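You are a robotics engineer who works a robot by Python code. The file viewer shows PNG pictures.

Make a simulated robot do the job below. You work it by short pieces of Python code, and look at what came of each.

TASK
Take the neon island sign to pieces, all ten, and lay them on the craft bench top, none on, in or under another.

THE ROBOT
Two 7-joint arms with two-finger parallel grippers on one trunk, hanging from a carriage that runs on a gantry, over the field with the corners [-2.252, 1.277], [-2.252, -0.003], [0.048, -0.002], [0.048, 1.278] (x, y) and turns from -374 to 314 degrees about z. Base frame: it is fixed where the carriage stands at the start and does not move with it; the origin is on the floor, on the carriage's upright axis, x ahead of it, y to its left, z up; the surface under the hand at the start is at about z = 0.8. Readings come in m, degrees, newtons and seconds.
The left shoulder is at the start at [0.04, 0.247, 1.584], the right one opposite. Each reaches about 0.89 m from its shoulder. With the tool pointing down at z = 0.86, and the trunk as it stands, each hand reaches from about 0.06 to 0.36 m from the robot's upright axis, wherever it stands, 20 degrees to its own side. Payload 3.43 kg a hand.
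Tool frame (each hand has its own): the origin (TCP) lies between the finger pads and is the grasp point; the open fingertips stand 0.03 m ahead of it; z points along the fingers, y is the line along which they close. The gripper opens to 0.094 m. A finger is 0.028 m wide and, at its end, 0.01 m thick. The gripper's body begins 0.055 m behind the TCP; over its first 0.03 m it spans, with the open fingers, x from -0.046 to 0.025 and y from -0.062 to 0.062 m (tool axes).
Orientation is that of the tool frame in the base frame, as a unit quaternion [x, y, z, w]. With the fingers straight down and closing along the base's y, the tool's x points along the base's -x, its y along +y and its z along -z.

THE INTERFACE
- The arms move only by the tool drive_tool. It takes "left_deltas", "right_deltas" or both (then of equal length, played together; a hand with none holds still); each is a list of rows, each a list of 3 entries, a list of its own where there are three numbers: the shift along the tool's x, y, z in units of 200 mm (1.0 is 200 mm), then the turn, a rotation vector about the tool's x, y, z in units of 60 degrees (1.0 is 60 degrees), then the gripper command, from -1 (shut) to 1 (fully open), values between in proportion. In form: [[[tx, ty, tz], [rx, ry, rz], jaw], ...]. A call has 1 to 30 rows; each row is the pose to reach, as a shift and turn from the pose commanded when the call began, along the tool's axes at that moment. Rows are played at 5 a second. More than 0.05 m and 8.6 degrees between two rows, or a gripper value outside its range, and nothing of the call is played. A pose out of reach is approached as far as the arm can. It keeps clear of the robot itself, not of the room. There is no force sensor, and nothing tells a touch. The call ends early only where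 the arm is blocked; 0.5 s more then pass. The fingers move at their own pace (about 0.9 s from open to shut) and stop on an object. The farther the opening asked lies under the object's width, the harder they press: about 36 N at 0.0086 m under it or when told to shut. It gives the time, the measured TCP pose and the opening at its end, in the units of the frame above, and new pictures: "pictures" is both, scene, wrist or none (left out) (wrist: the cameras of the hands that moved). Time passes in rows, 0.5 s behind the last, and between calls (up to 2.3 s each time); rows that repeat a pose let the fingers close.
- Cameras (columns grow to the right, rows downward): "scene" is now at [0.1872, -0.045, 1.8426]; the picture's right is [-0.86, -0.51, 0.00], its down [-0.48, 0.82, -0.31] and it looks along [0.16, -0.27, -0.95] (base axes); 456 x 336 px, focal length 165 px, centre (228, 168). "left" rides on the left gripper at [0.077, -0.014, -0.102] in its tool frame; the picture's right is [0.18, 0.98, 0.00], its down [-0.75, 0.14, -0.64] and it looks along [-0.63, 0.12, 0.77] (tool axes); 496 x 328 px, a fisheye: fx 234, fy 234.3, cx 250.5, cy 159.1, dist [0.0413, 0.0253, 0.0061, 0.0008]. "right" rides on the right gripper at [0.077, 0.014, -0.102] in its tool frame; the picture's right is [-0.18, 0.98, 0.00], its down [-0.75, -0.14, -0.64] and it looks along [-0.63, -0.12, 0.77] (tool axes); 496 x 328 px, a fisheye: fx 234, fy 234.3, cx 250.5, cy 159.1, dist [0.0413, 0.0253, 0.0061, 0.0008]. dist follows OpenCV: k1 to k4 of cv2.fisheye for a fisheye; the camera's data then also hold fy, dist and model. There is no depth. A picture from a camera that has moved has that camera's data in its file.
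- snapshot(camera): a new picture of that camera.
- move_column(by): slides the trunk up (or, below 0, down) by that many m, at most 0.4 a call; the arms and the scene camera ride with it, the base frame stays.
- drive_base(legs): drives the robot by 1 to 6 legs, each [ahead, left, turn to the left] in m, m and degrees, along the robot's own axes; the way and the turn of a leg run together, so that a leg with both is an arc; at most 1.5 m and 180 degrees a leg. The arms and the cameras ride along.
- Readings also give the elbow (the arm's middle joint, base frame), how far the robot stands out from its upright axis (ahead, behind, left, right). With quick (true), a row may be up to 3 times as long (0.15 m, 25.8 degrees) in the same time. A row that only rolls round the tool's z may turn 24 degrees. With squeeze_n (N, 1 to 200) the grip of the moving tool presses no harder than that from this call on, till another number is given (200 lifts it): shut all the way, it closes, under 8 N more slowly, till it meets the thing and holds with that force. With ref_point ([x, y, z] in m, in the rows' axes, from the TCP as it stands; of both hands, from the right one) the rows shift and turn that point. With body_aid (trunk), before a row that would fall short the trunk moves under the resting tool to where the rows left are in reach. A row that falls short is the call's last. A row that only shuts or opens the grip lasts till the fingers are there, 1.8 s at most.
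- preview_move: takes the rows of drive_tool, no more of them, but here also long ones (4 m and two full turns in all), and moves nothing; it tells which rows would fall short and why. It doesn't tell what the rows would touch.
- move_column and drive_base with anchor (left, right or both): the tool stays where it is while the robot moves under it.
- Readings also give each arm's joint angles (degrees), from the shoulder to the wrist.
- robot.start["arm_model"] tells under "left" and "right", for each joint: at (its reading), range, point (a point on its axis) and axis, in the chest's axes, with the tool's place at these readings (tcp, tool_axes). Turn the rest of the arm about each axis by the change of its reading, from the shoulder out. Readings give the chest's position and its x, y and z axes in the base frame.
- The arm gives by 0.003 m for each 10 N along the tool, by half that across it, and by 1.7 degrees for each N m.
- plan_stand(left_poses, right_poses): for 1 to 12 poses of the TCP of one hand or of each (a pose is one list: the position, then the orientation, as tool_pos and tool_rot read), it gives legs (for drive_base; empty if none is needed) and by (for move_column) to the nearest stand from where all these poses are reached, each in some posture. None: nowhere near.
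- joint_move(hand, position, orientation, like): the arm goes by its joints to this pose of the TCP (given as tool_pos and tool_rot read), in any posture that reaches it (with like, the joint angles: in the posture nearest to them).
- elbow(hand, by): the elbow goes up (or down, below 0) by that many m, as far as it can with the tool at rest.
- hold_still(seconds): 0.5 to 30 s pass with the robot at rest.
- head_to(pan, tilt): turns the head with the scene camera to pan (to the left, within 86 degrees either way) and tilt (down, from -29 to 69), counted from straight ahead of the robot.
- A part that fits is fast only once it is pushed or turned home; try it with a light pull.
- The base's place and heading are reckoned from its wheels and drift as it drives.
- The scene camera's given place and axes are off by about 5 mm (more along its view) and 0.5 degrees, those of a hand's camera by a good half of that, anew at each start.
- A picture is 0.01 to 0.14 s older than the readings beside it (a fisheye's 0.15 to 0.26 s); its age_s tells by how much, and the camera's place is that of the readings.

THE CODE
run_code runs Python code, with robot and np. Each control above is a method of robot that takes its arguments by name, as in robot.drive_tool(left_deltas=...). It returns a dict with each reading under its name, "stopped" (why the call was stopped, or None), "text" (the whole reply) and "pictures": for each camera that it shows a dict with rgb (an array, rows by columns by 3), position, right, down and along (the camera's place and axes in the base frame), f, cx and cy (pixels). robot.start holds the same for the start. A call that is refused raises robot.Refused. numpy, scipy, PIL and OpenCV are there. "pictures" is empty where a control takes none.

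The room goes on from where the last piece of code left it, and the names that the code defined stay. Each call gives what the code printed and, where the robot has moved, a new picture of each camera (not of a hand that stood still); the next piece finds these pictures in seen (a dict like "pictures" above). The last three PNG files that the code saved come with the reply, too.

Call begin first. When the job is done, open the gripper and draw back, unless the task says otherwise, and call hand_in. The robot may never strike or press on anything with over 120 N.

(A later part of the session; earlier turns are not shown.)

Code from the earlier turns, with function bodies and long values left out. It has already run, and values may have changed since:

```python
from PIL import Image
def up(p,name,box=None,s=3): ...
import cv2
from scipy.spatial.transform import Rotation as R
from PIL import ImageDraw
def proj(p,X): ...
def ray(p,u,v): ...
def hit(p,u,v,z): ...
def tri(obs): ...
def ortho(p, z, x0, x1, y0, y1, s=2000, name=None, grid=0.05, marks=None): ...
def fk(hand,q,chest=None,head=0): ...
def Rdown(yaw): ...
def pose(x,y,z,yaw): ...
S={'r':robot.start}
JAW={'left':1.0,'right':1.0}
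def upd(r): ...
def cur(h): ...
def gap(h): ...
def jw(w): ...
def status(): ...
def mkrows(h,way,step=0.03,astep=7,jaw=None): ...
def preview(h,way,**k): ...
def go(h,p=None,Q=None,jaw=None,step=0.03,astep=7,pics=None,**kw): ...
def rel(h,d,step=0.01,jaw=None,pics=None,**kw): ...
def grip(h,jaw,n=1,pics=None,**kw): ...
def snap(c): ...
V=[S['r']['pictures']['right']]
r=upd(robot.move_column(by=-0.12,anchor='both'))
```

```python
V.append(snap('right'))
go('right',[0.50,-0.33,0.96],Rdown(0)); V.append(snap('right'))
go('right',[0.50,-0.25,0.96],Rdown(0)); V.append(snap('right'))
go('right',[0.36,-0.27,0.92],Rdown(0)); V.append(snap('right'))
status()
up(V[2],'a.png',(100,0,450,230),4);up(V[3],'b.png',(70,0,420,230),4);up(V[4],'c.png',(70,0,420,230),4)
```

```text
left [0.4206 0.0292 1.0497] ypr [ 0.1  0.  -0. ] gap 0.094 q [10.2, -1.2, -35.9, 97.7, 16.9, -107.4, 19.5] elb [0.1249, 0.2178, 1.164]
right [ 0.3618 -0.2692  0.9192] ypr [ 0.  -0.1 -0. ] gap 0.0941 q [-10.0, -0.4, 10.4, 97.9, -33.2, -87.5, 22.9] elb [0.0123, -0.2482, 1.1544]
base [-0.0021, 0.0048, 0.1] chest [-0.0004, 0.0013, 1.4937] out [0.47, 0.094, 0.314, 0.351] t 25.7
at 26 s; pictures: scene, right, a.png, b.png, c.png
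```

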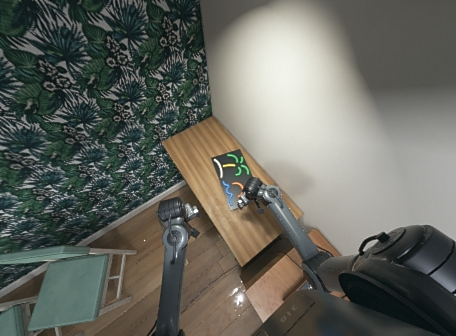

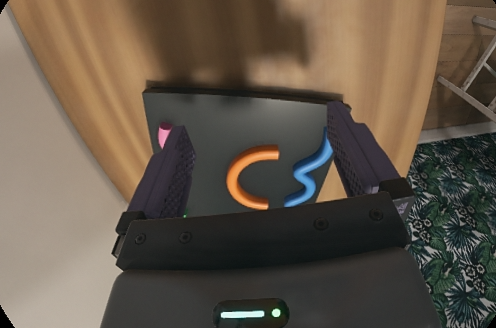

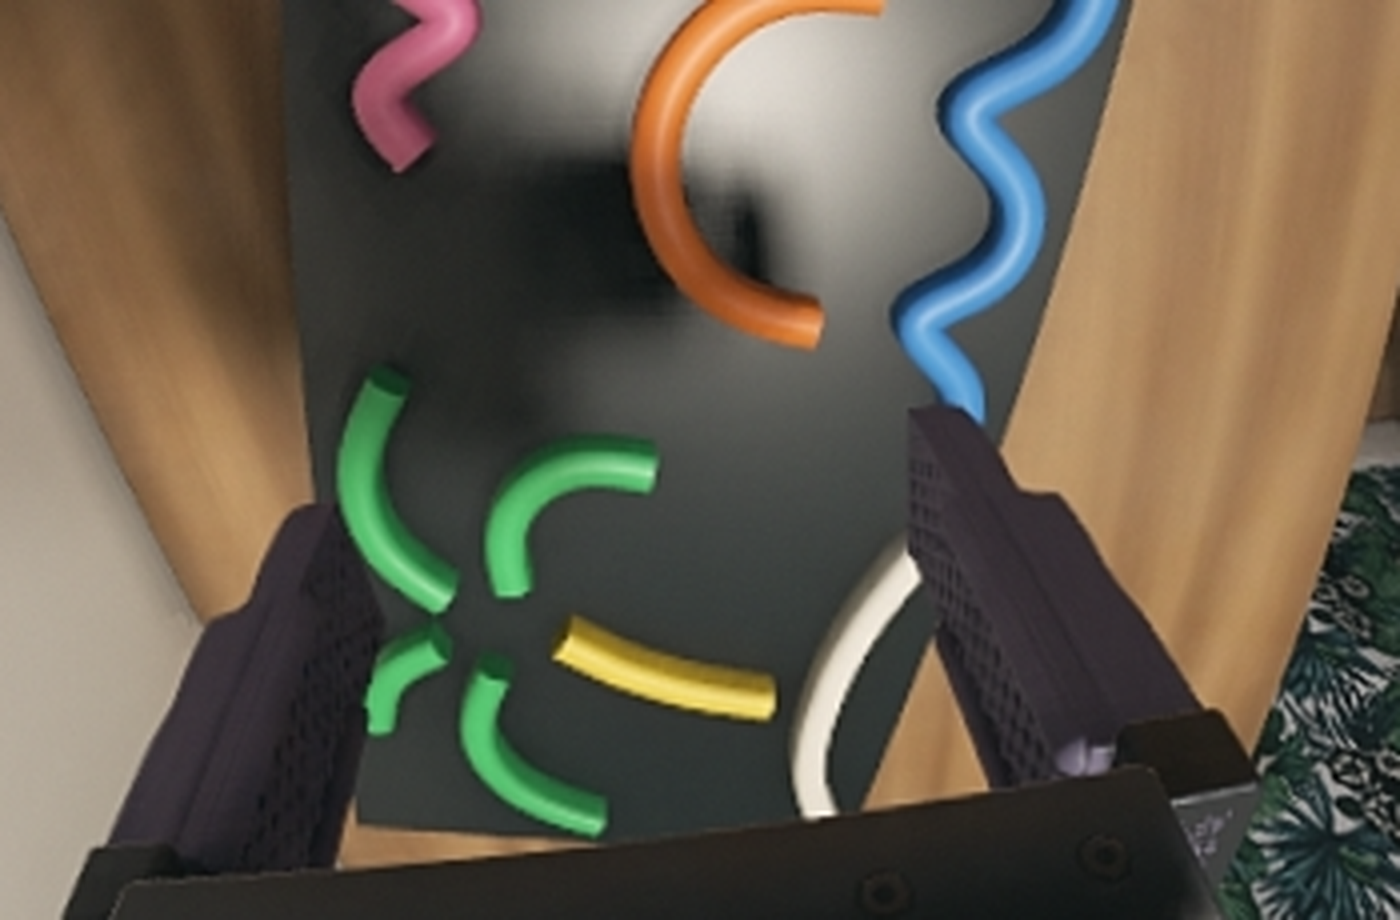

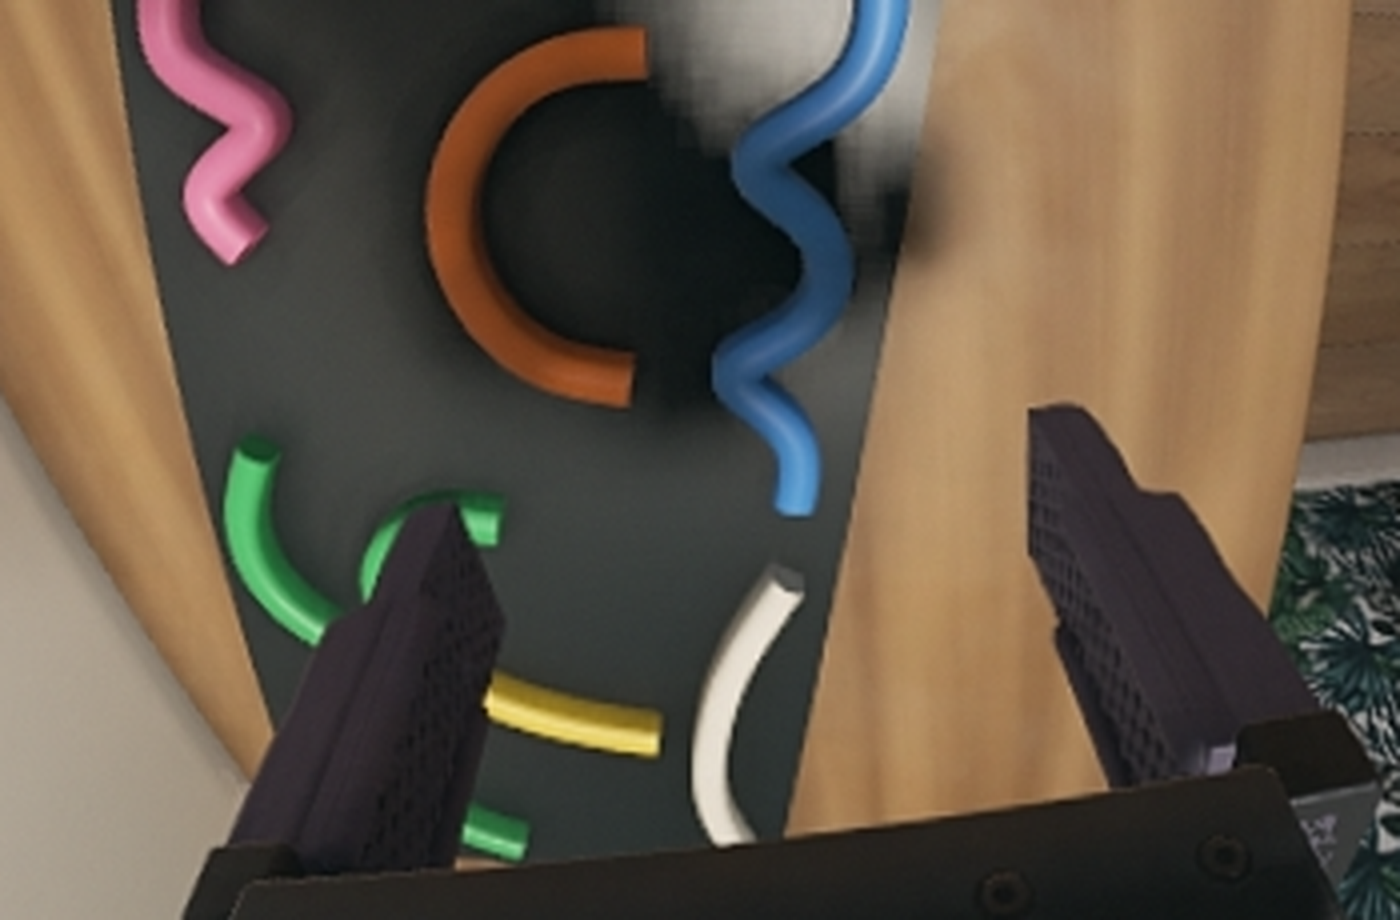

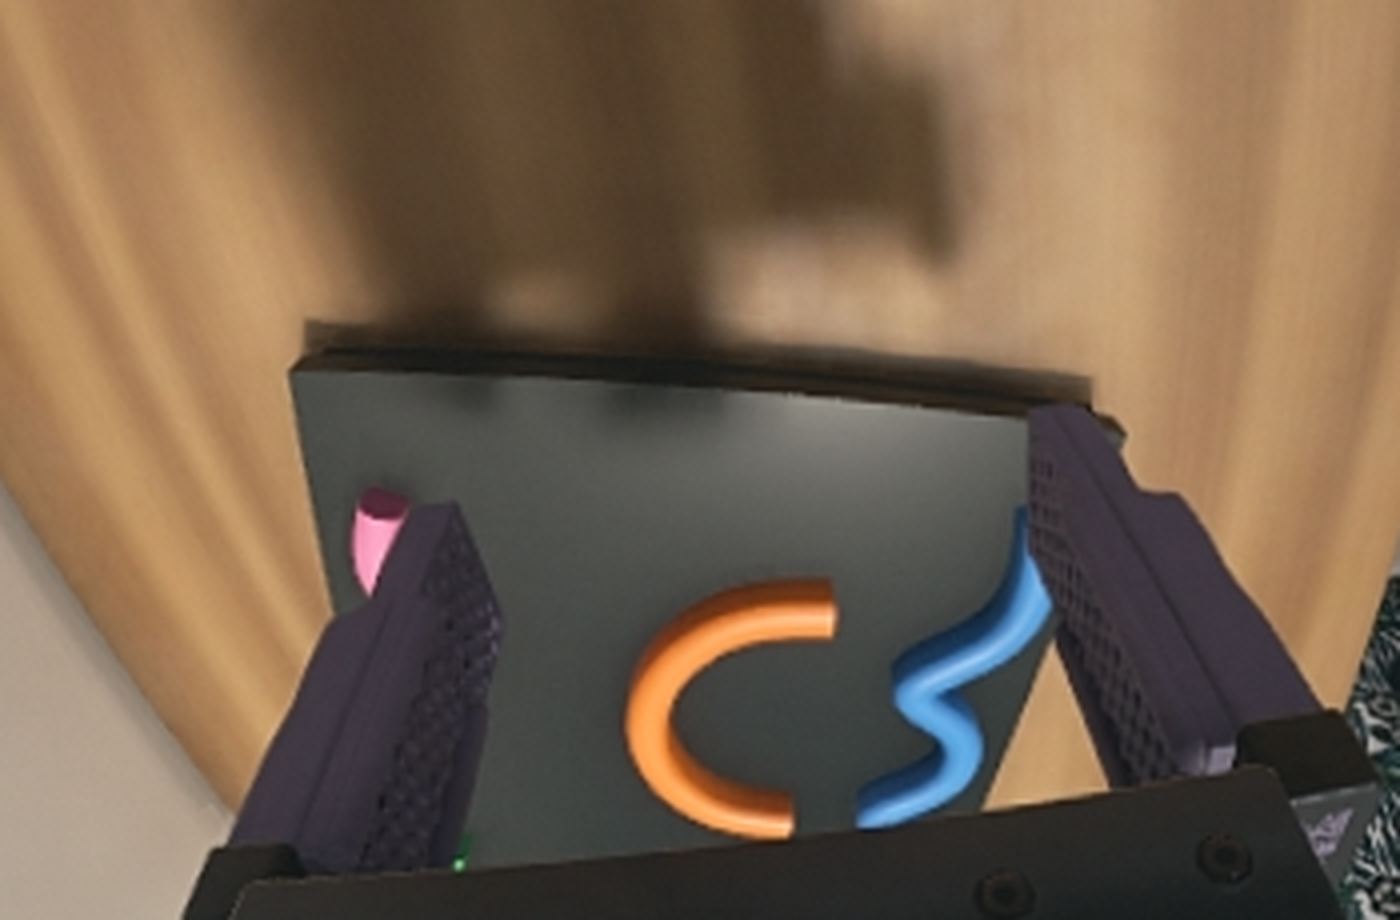

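```python
def Rp(yaw,pitch): # pitch: fingers lean towards the hand's forward side
    return R.from_euler('z',yaw,degrees=True)*R.from_euler('y',-pitch,degrees=True)*R.from_quat([0,1,0,0])
print(Rp(0,30).apply([0,0,1]))
print(preview('right',[([0.36,-0.27,0.90],Rp(-10,35))]))
go('right',[0.36,-0.27,0.90],Rp(-10,35)); V.append(snap('right'))
status()
up(V[-1],'a.png',(70,0,420,230),4)
# bench height by plane sweep on wood
def sweep(pa,pb,box,zs):
    out=[]
    for z in zs:
        a=cv2.cvtColor(ortho(pa,z,*box,s=1000,grid=0),cv2.COLOR_RGB2GRAY).astype(np.float32)
        b=cv2.cvtColor(ortho(pb,z,*box,s=1000,grid=0),cv2.COLOR_RGB2GRAY).astype(np.float32)
        a=cv2.GaussianBlur(a,(0,0),1)-cv2.GaussianBlur(a,(0,0),5);b=cv2.GaussianBlur(b,(0,0),1)-cv2.GaussianBlur(b,(0,0),5)
        out.append((a*b).sum()/np.sqrt((a*a).sum()*(b*b).sum()))
    i=int(np.argmax(out));return zs[i],out[i]
zs=np.arange(0.78,0.85,0.001)
print(sweep(V[2],V[3],(0.44,0.52,-0.17,-0.10),zs))
print(sweep(V[1],V[4],(0.36,0.42,-0.16,-0.10),zs))
print('orange end', tri([(V[2],100+822/4,327/4),(V[3],70+633/4,382/4),(V[4],70+794/4,818/4)]))
print('yellow end', tri([(V[2],100+774/4,700/4),(V[3],70+660/4,738/4)]))
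print('green end', tri([(V[2],100+387/4,381/4),(V[3],70+257/4,449/4)]))
```

```text
[ 0.5        0.        -0.8660254]
every row is in reach
left [0.4203 0.0291 1.0496] ypr [ 0.1  0.  -0. ] gap 0.094 q [10.3, -1.2, -35.9, 97.8, 16.9, -107.6, 19.5] elb [0.1267, 0.2229, 1.1634]
right [ 0.3582 -0.2698  0.8999] ypr [-11.8 -34.4  -6.5] gap 0.0941 q [-23.2, 25.3, -22.8, 102.8, 15.9, -43.8, 30.4] elb [-0.0551, -0.3769, 1.194]
base [-0.0022, 0.0048, 0.1] chest [0.001, 0.0007, 1.4928] out [0.469, 0.131, 0.314, 0.458] t 27.3
(np.float64(0.803), np.float32(0.6070842))
(np.float64(0.8450000000000001), np.float32(0.3996801))
orange end (array([ 0.51926098, -0.27598661,  0.82985022]), [array([ 0.1, -0.4]), array([ 1.8, -0.2]), array([-1.5,  0.4])])
yellow end (array([ 0.64657397, -0.29952424,  0.83502661]), [array([0. , 0.2]), array([ 0. , -0.2])])
green end (array([ 0.51401776, -0.39254683,  0.82956801]), [array([0.1, 0.2]), array([-0. , -0.2])])
at 27 s; pictures: scene, right, a.png
```

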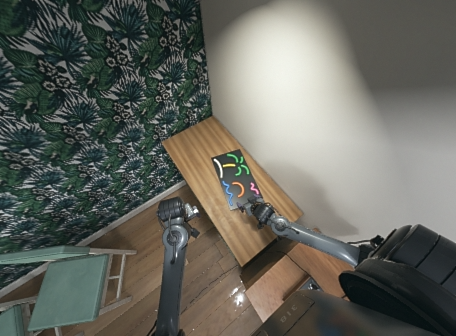

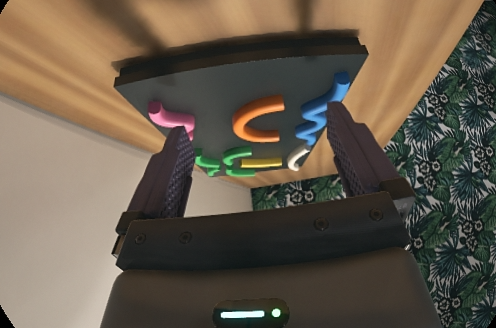

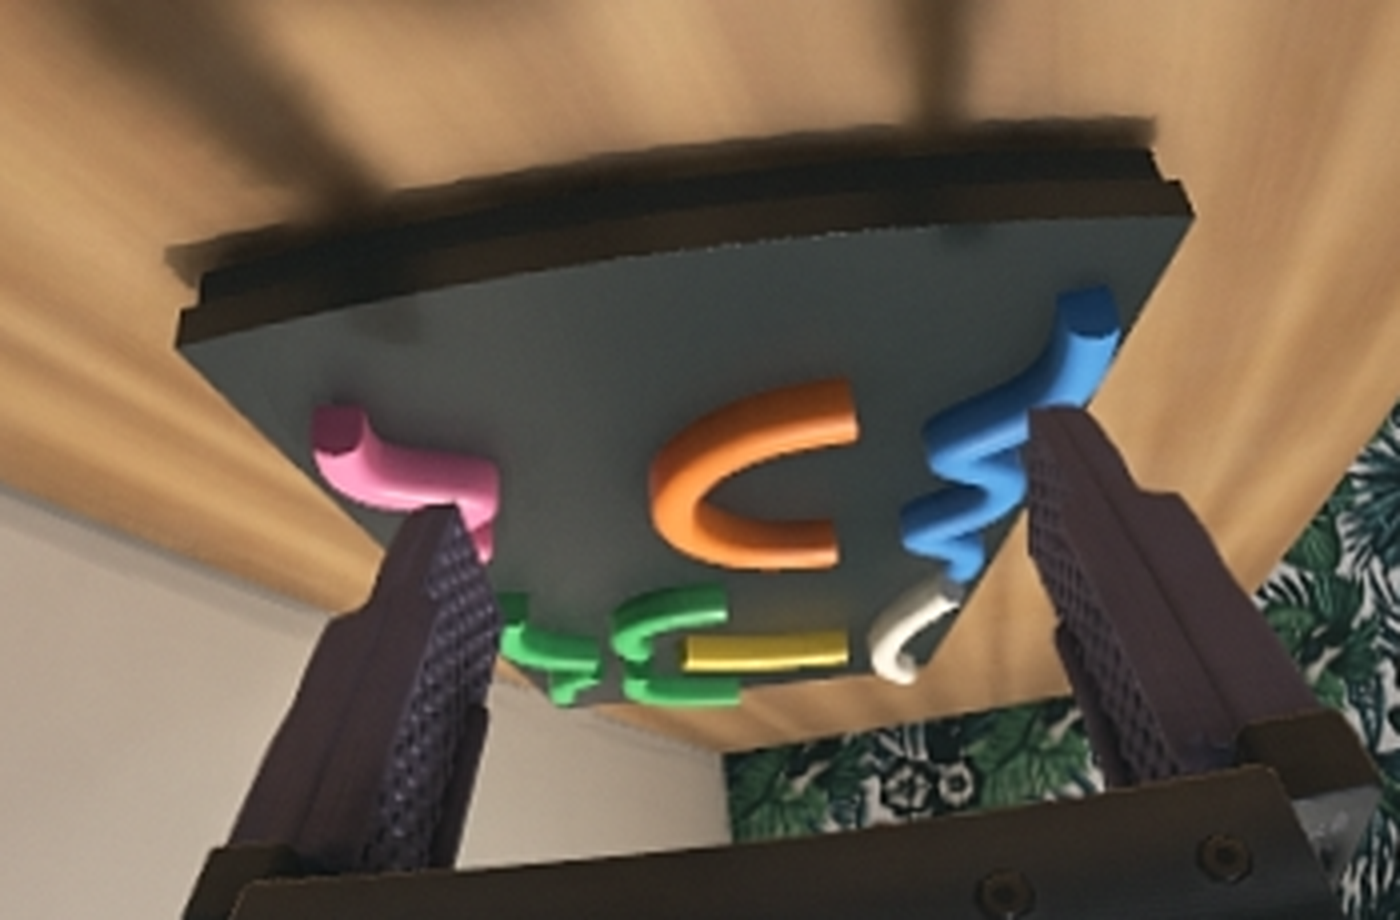

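```python
go('right',[0.40,-0.30,0.93],Rdown(0)); V.append(snap('right'))
status()
up(V[6],'a.png',(70,0,420,230),4)
up(V[1],'b.png',(70,0,420,230),4)
up(V[0],'c.png',(70,0,420,230),4)
```

```text
left [0.4197 0.0287 1.049 ] ypr [ 0.1  0.  -0. ] gap 0.094 q [10.3, -1.2, -36.0, 97.8, 16.9, -107.6, 19.5] elb [0.1267, 0.2229, 1.1634]
right [ 0.3993 -0.3002  0.9305] ypr [-0.3 -0.1  0.1] gap 0.0941 q [-1.1, -0.2, 17.9, 90.9, -48.7, -89.6, 31.1] elb [0.0621, -0.2543, 1.1564]
base [-0.0023, 0.0048, 0.1] chest [0.0007, 0.0008, 1.4928] out [0.469, 0.094, 0.314, 0.393] t 29.1
at 29 s; pictures: scene, right, a.png, b.png, c.png
```

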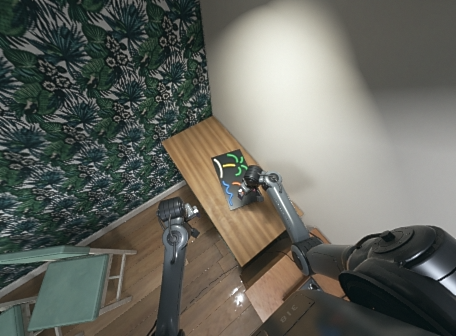

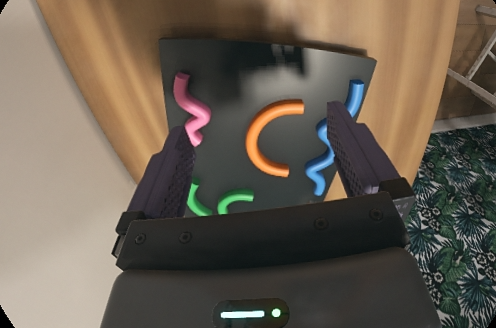

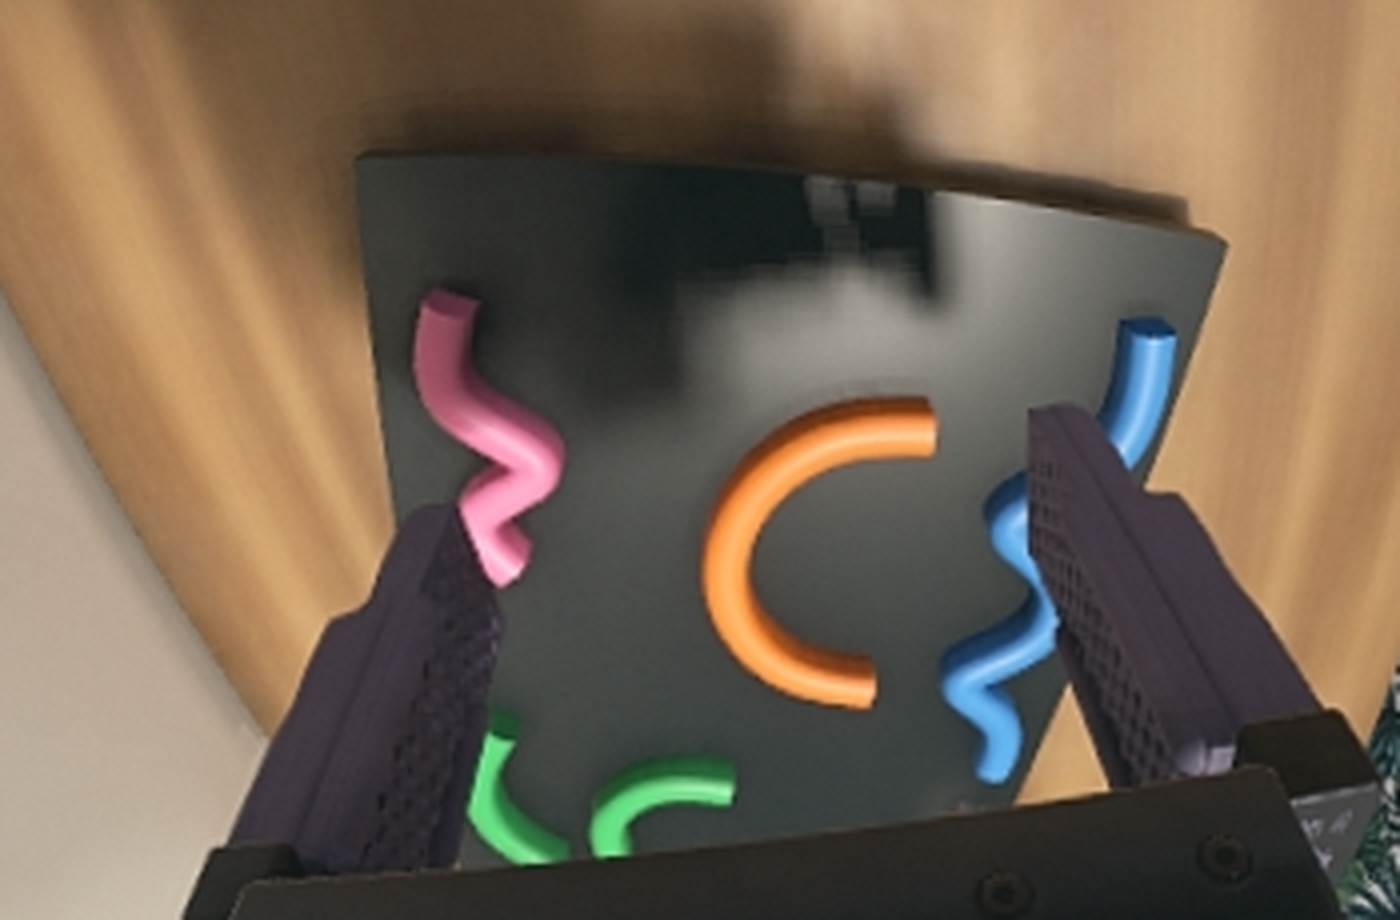

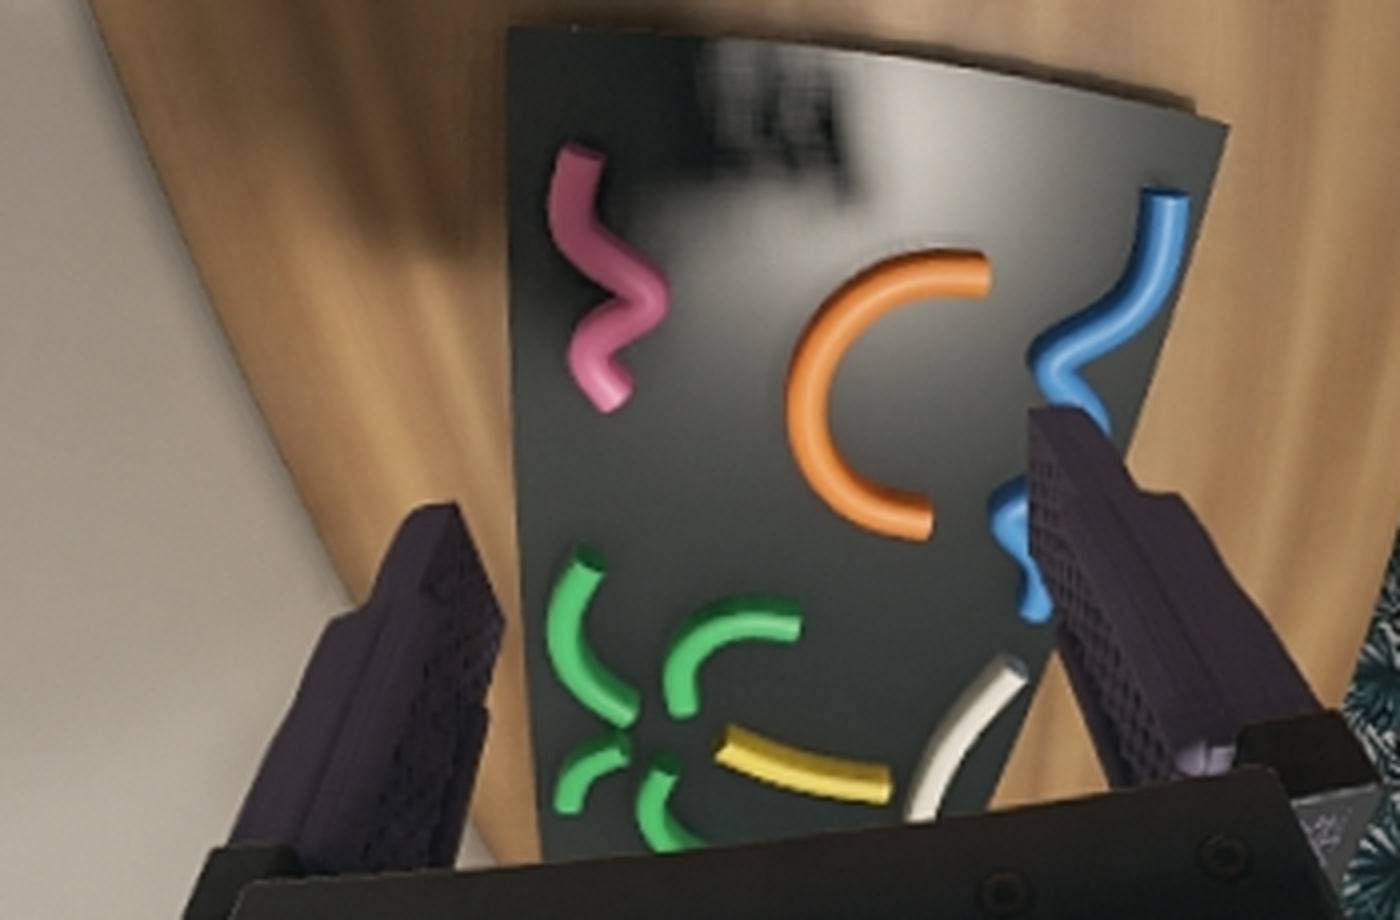

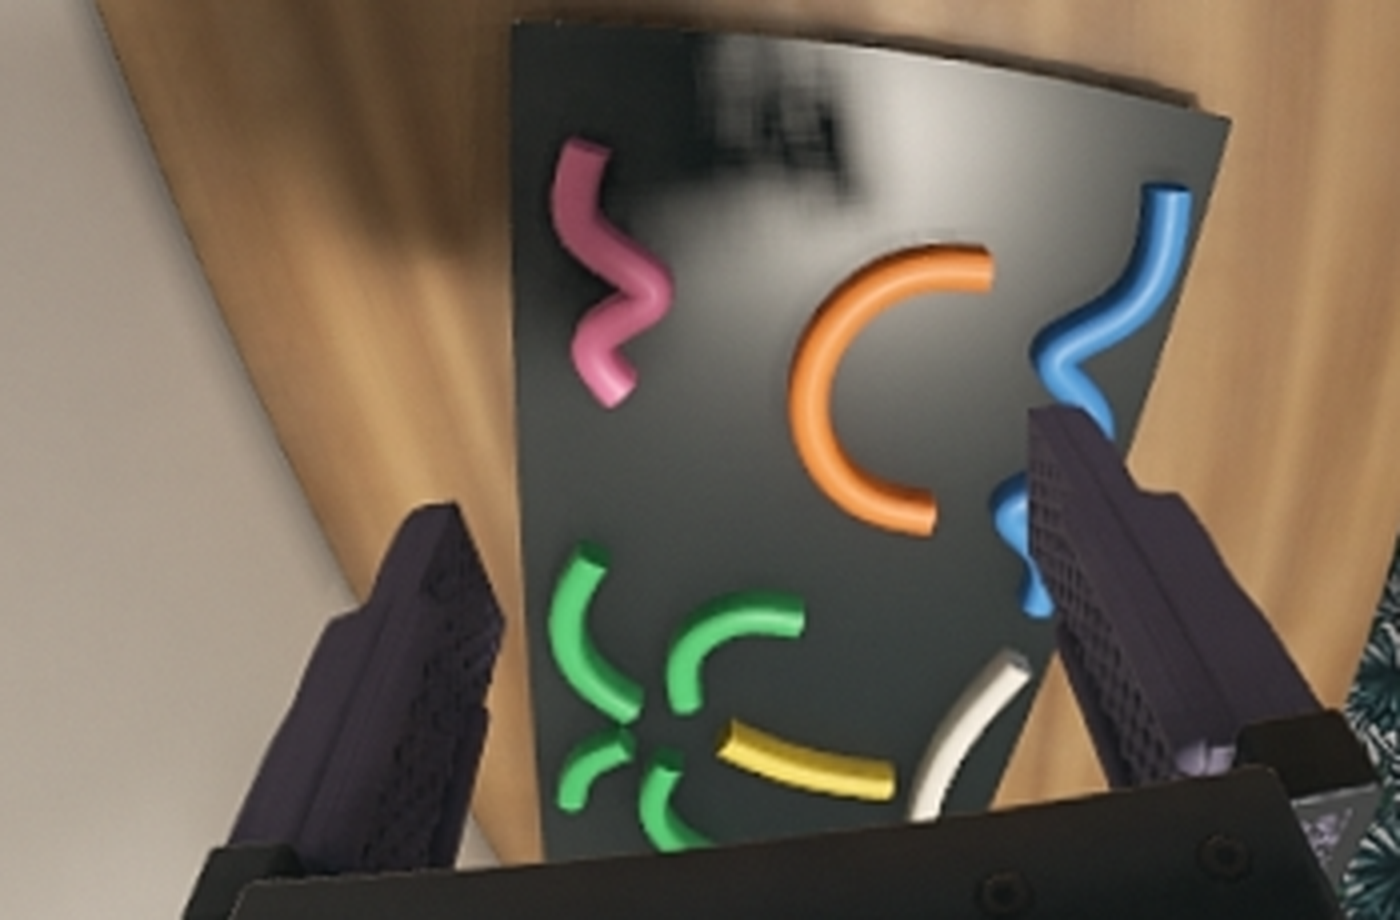

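```python
def o(i,u,v): return (V[i],70+u/4,v/4)
A,e=tri([o(6,357,158),o(1,508,28),o(4,290,373),o(5,176,347)]);print('corner A top',A,e)
B,e=tri([o(6,1227,245),o(1,1229,126),o(5,1195,214)]);print('corner B top',B,e)
print('blue end top',tri([o(6,1148,338),o(1,1166,198),o(5,1090,339)]))
print('pink end top',tri([o(6,441,316),o(1,578,157),o(5,334,456),o(4,380,519)]))
def onvert(p,u,v,xy):
    d=ray(p,u,v);t=np.dot(np.array(xy)-p['position'][:2],d[:2])/np.dot(d[:2],d[:2]);return p['position']+t*d
print('B plate bottom',onvert(V[5],70+1180/4,181/4,B[:2]),'A',onvert(V[5],70+183/4,309/4,A[:2]))
print('foot',hit(V[5],70+1150/4,149/4,0.8),hit(V[5],70+203/4,274/4,0.8))
print('refl',onvert(V[5],70+1156/4,118/4,B[:2]),onvert(V[5],70+166/4,247/4,A[:2]))
ortho(V[2],0.831,0.42,0.76,-0.48,-0.18,3500,'a.png',0.02)
ortho(V[3],0.831,0.42,0.76,-0.48,-0.18,3500,'b.png',0.02)
ortho(V[1],0.831,0.32,0.66,-0.46,-0.16,3500,'c.png',0.02)
```

```text
corner A top [ 0.34393021 -0.3703657   0.82753755] [array([0.3, 2.2]), array([ 1.1, -1.8]), array([-4.1, -0.2]), array([ 3.1, -1.5])]
corner B top [ 0.39771438 -0.17825064  0.82601908] [array([0. , 1.7]), array([ 0.3, -1.2]), array([-0.4, -0.5])]
blue end top (array([ 0.41373201, -0.2038617 ,  0.84000771]), [array([0.3, 2.1]), array([ 0.4, -1.4]), array([-0.7, -0.6])])
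pink end top (array([ 0.38057278, -0.35826887,  0.8402469 ]), [array([1. , 1.8]), array([ 1.4, -1.5]), array([ 2.6, -1.7]), array([-5.1,  0.4])])
B plate bottom [ 0.39773557 -0.17830878  0.81784886] A [ 0.34220697 -0.37166207  0.82012799]
foot [ 0.40780473 -0.17806587  0.8       ] [ 0.35312848 -0.38115359  0.8       ]
refl [ 0.39747614 -0.17760593  0.80054133] [ 0.33733218 -0.37497988  0.8056067 ]
at 29 s; pictures: a.png, b.png, c.png
```

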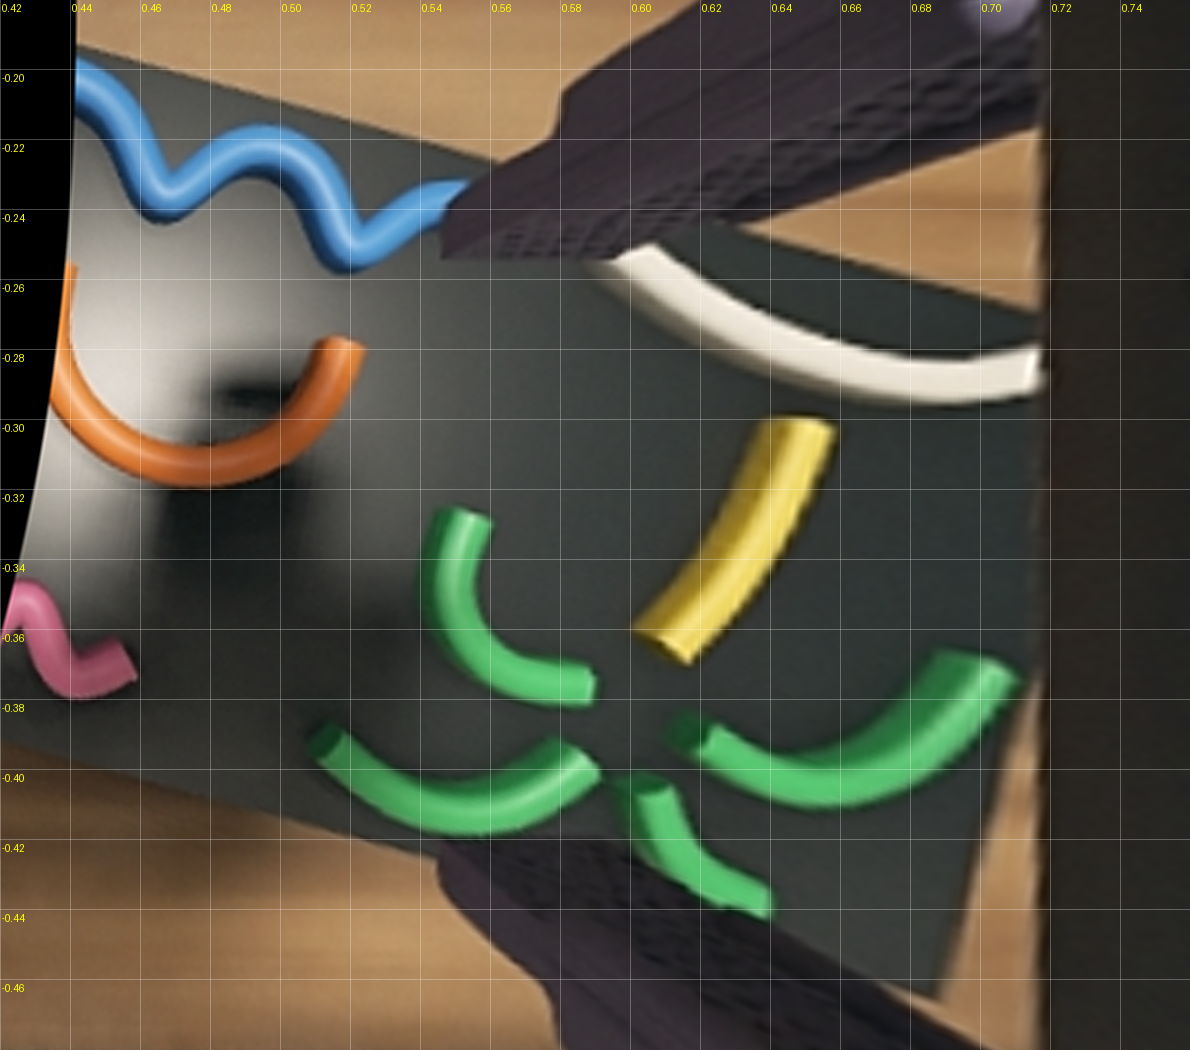

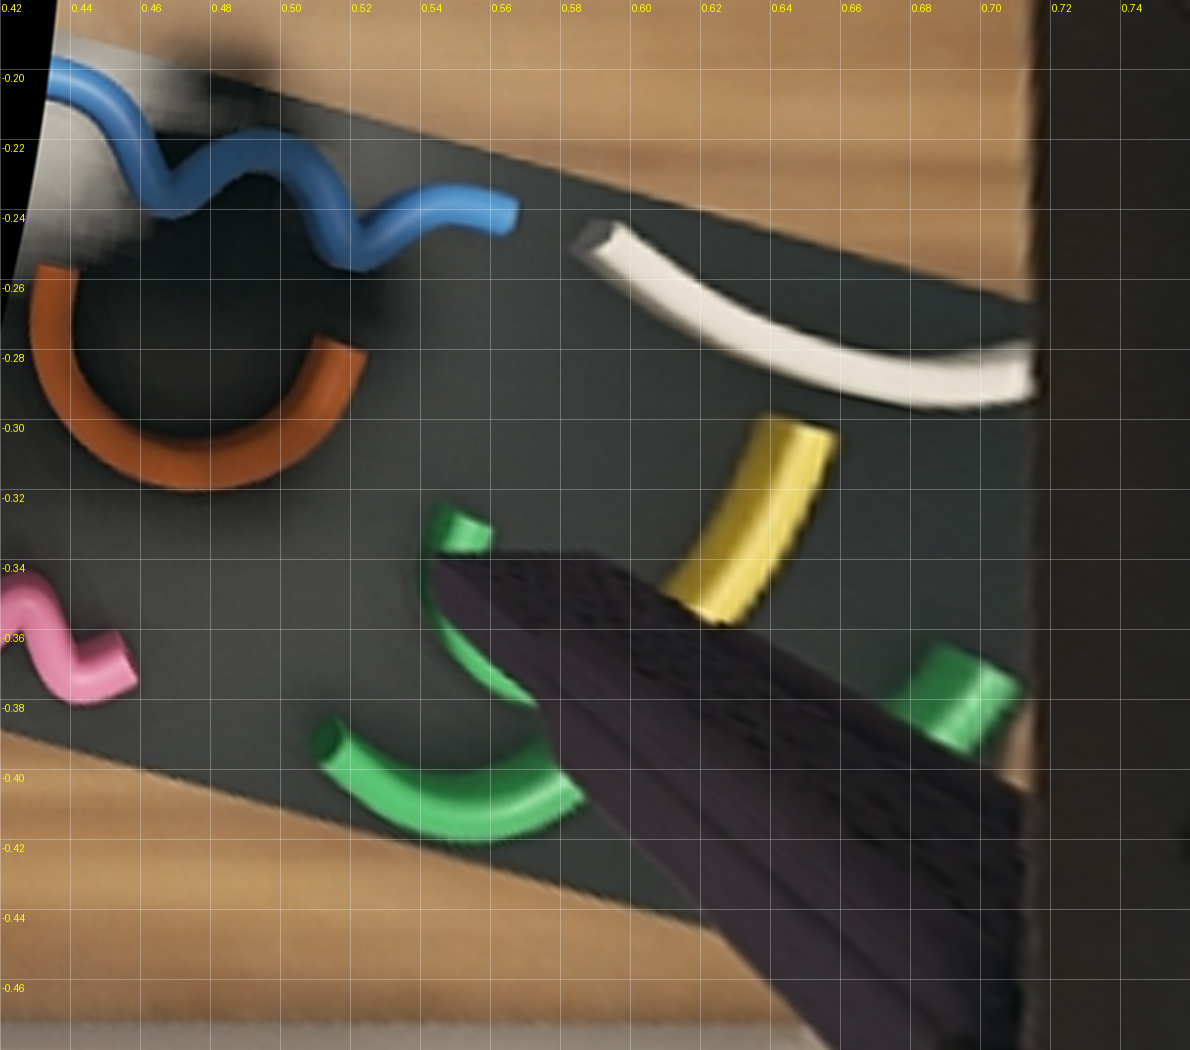

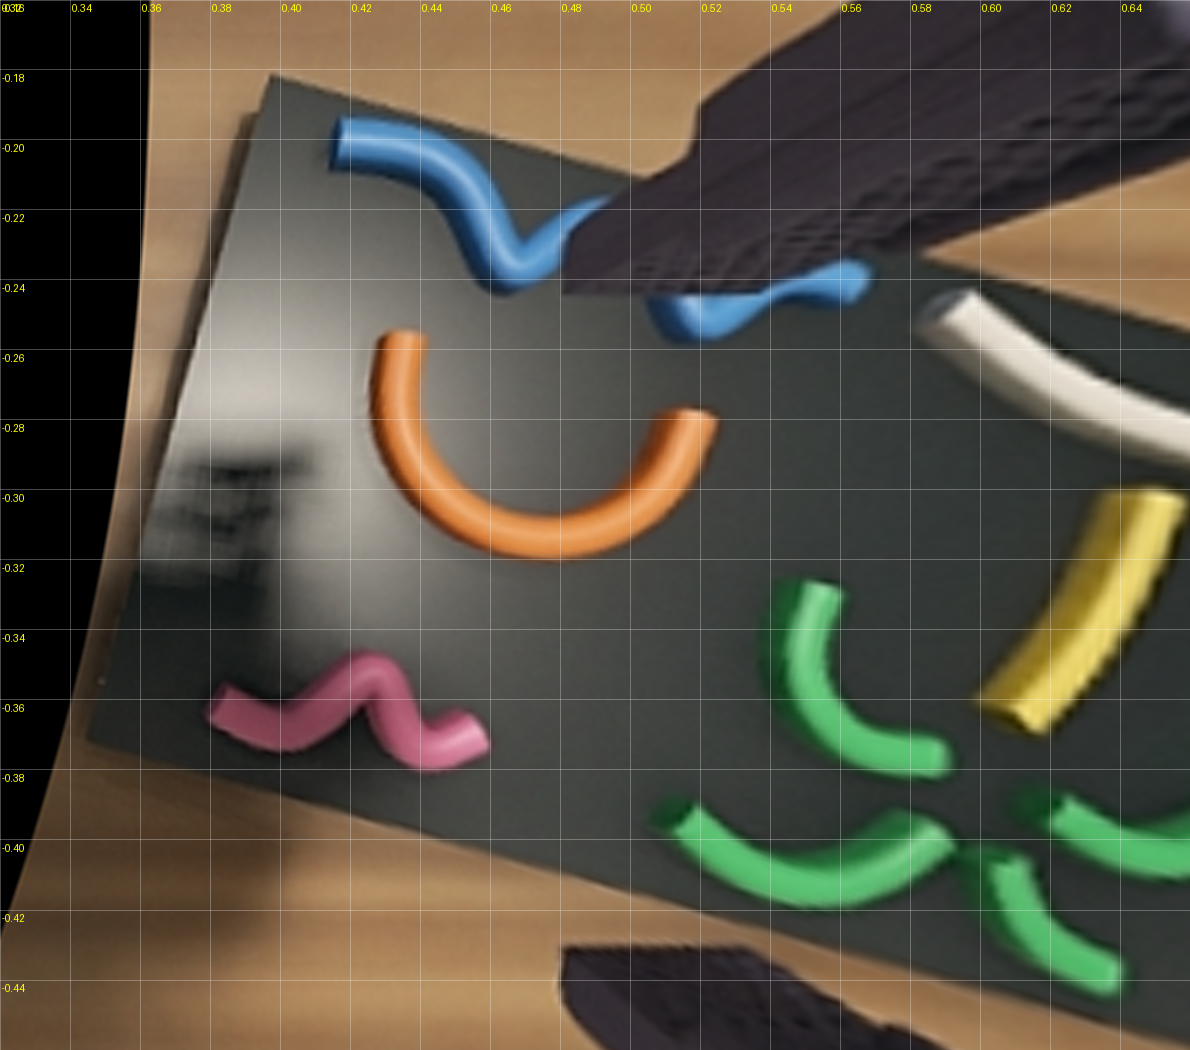

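```python
def toolpts(h,g):
    p,Q=cur(h); return p+Q.apply([[0.014,g/2,0.03],[-0.014,g/2,0.03],[0.014,-g/2,0.03],[-0.014,-g/2,0.03],[0,0,0.03],[0,0,0]])
def over(p,pts,name,box=(70,0,420,230),s=4,lines=None):
    im=Image.fromarray(p['rgb']).crop(box); im=im.resize((im.width*s,im.height*s),Image.LANCZOS);D=ImageDraw.Draw(im)
    for u,v in proj(p,pts):
        a=(u-box[0])*s;b=(v-box[1])*s;D.ellipse([a-3,b-3,a+3,b+3],outline=(255,0,0))
    for L in (lines or []):
        D.line([((u-box[0])*s,(v-box[1])*s) for u,v in proj(p,L)],fill=(255,0,0))
    im.save(name)
over(V[6],toolpts('right',0.094),'a.png')
go('right',[0.25,-0.25,0.93],Rdown(0))
grip('right',jw(0.04)); F1=snap('right');print(gap('right')); g1=gap('right');T1=cur('right'); over(F1,toolpts('right',gap('right')),'b.png',(170,70,350,230),7)
grip('right',-1); F2=snap('right');print(gap('right'));g2=gap('right');T2=cur('right'); over(F2,toolpts('right',gap('right')),'c.png',(170,70,350,230),7)
p,Q=cur('right'); print(Q.inv().apply(F2['position']-p),Q.inv().apply([F2['right'],F2['down'],F2['along']]))
status()
```

```text
0.0403
0.0
[ 0.07666583  0.01365717 -0.09869682] [[-1.85282530e-01  9.82742543e-01  2.62567324e-04]
 [-7.52070225e-01 -1.41575404e-01 -6.43766660e-01]
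 [-6.32560305e-01 -1.19493362e-01  7.65199306e-01]]
left [0.4197 0.0302 1.0494] ypr [ 0.1  0.  -0. ] gap 0.094 q [10.3, -1.2, -36.0, 97.8, 16.9, -107.6, 19.5] elb [0.1267, 0.2229, 1.1634]
right [ 0.2516 -0.2497  0.9318] ypr [ 0.1  0.3 -0.2] gap 0.0 q [-26.7, -1.0, 10.5, 112.9, -47.9, -85.2, 37.9] elb [-0.0859, -0.2433, 1.1762]
base [-0.0022, 0.0048, 0.1] chest [0.0009, 0.0008, 1.4928] out [0.469, 0.152, 0.314, 0.352] t 32.5
at 33 s; pictures: scene, right, a.png, b.png, c.png
```

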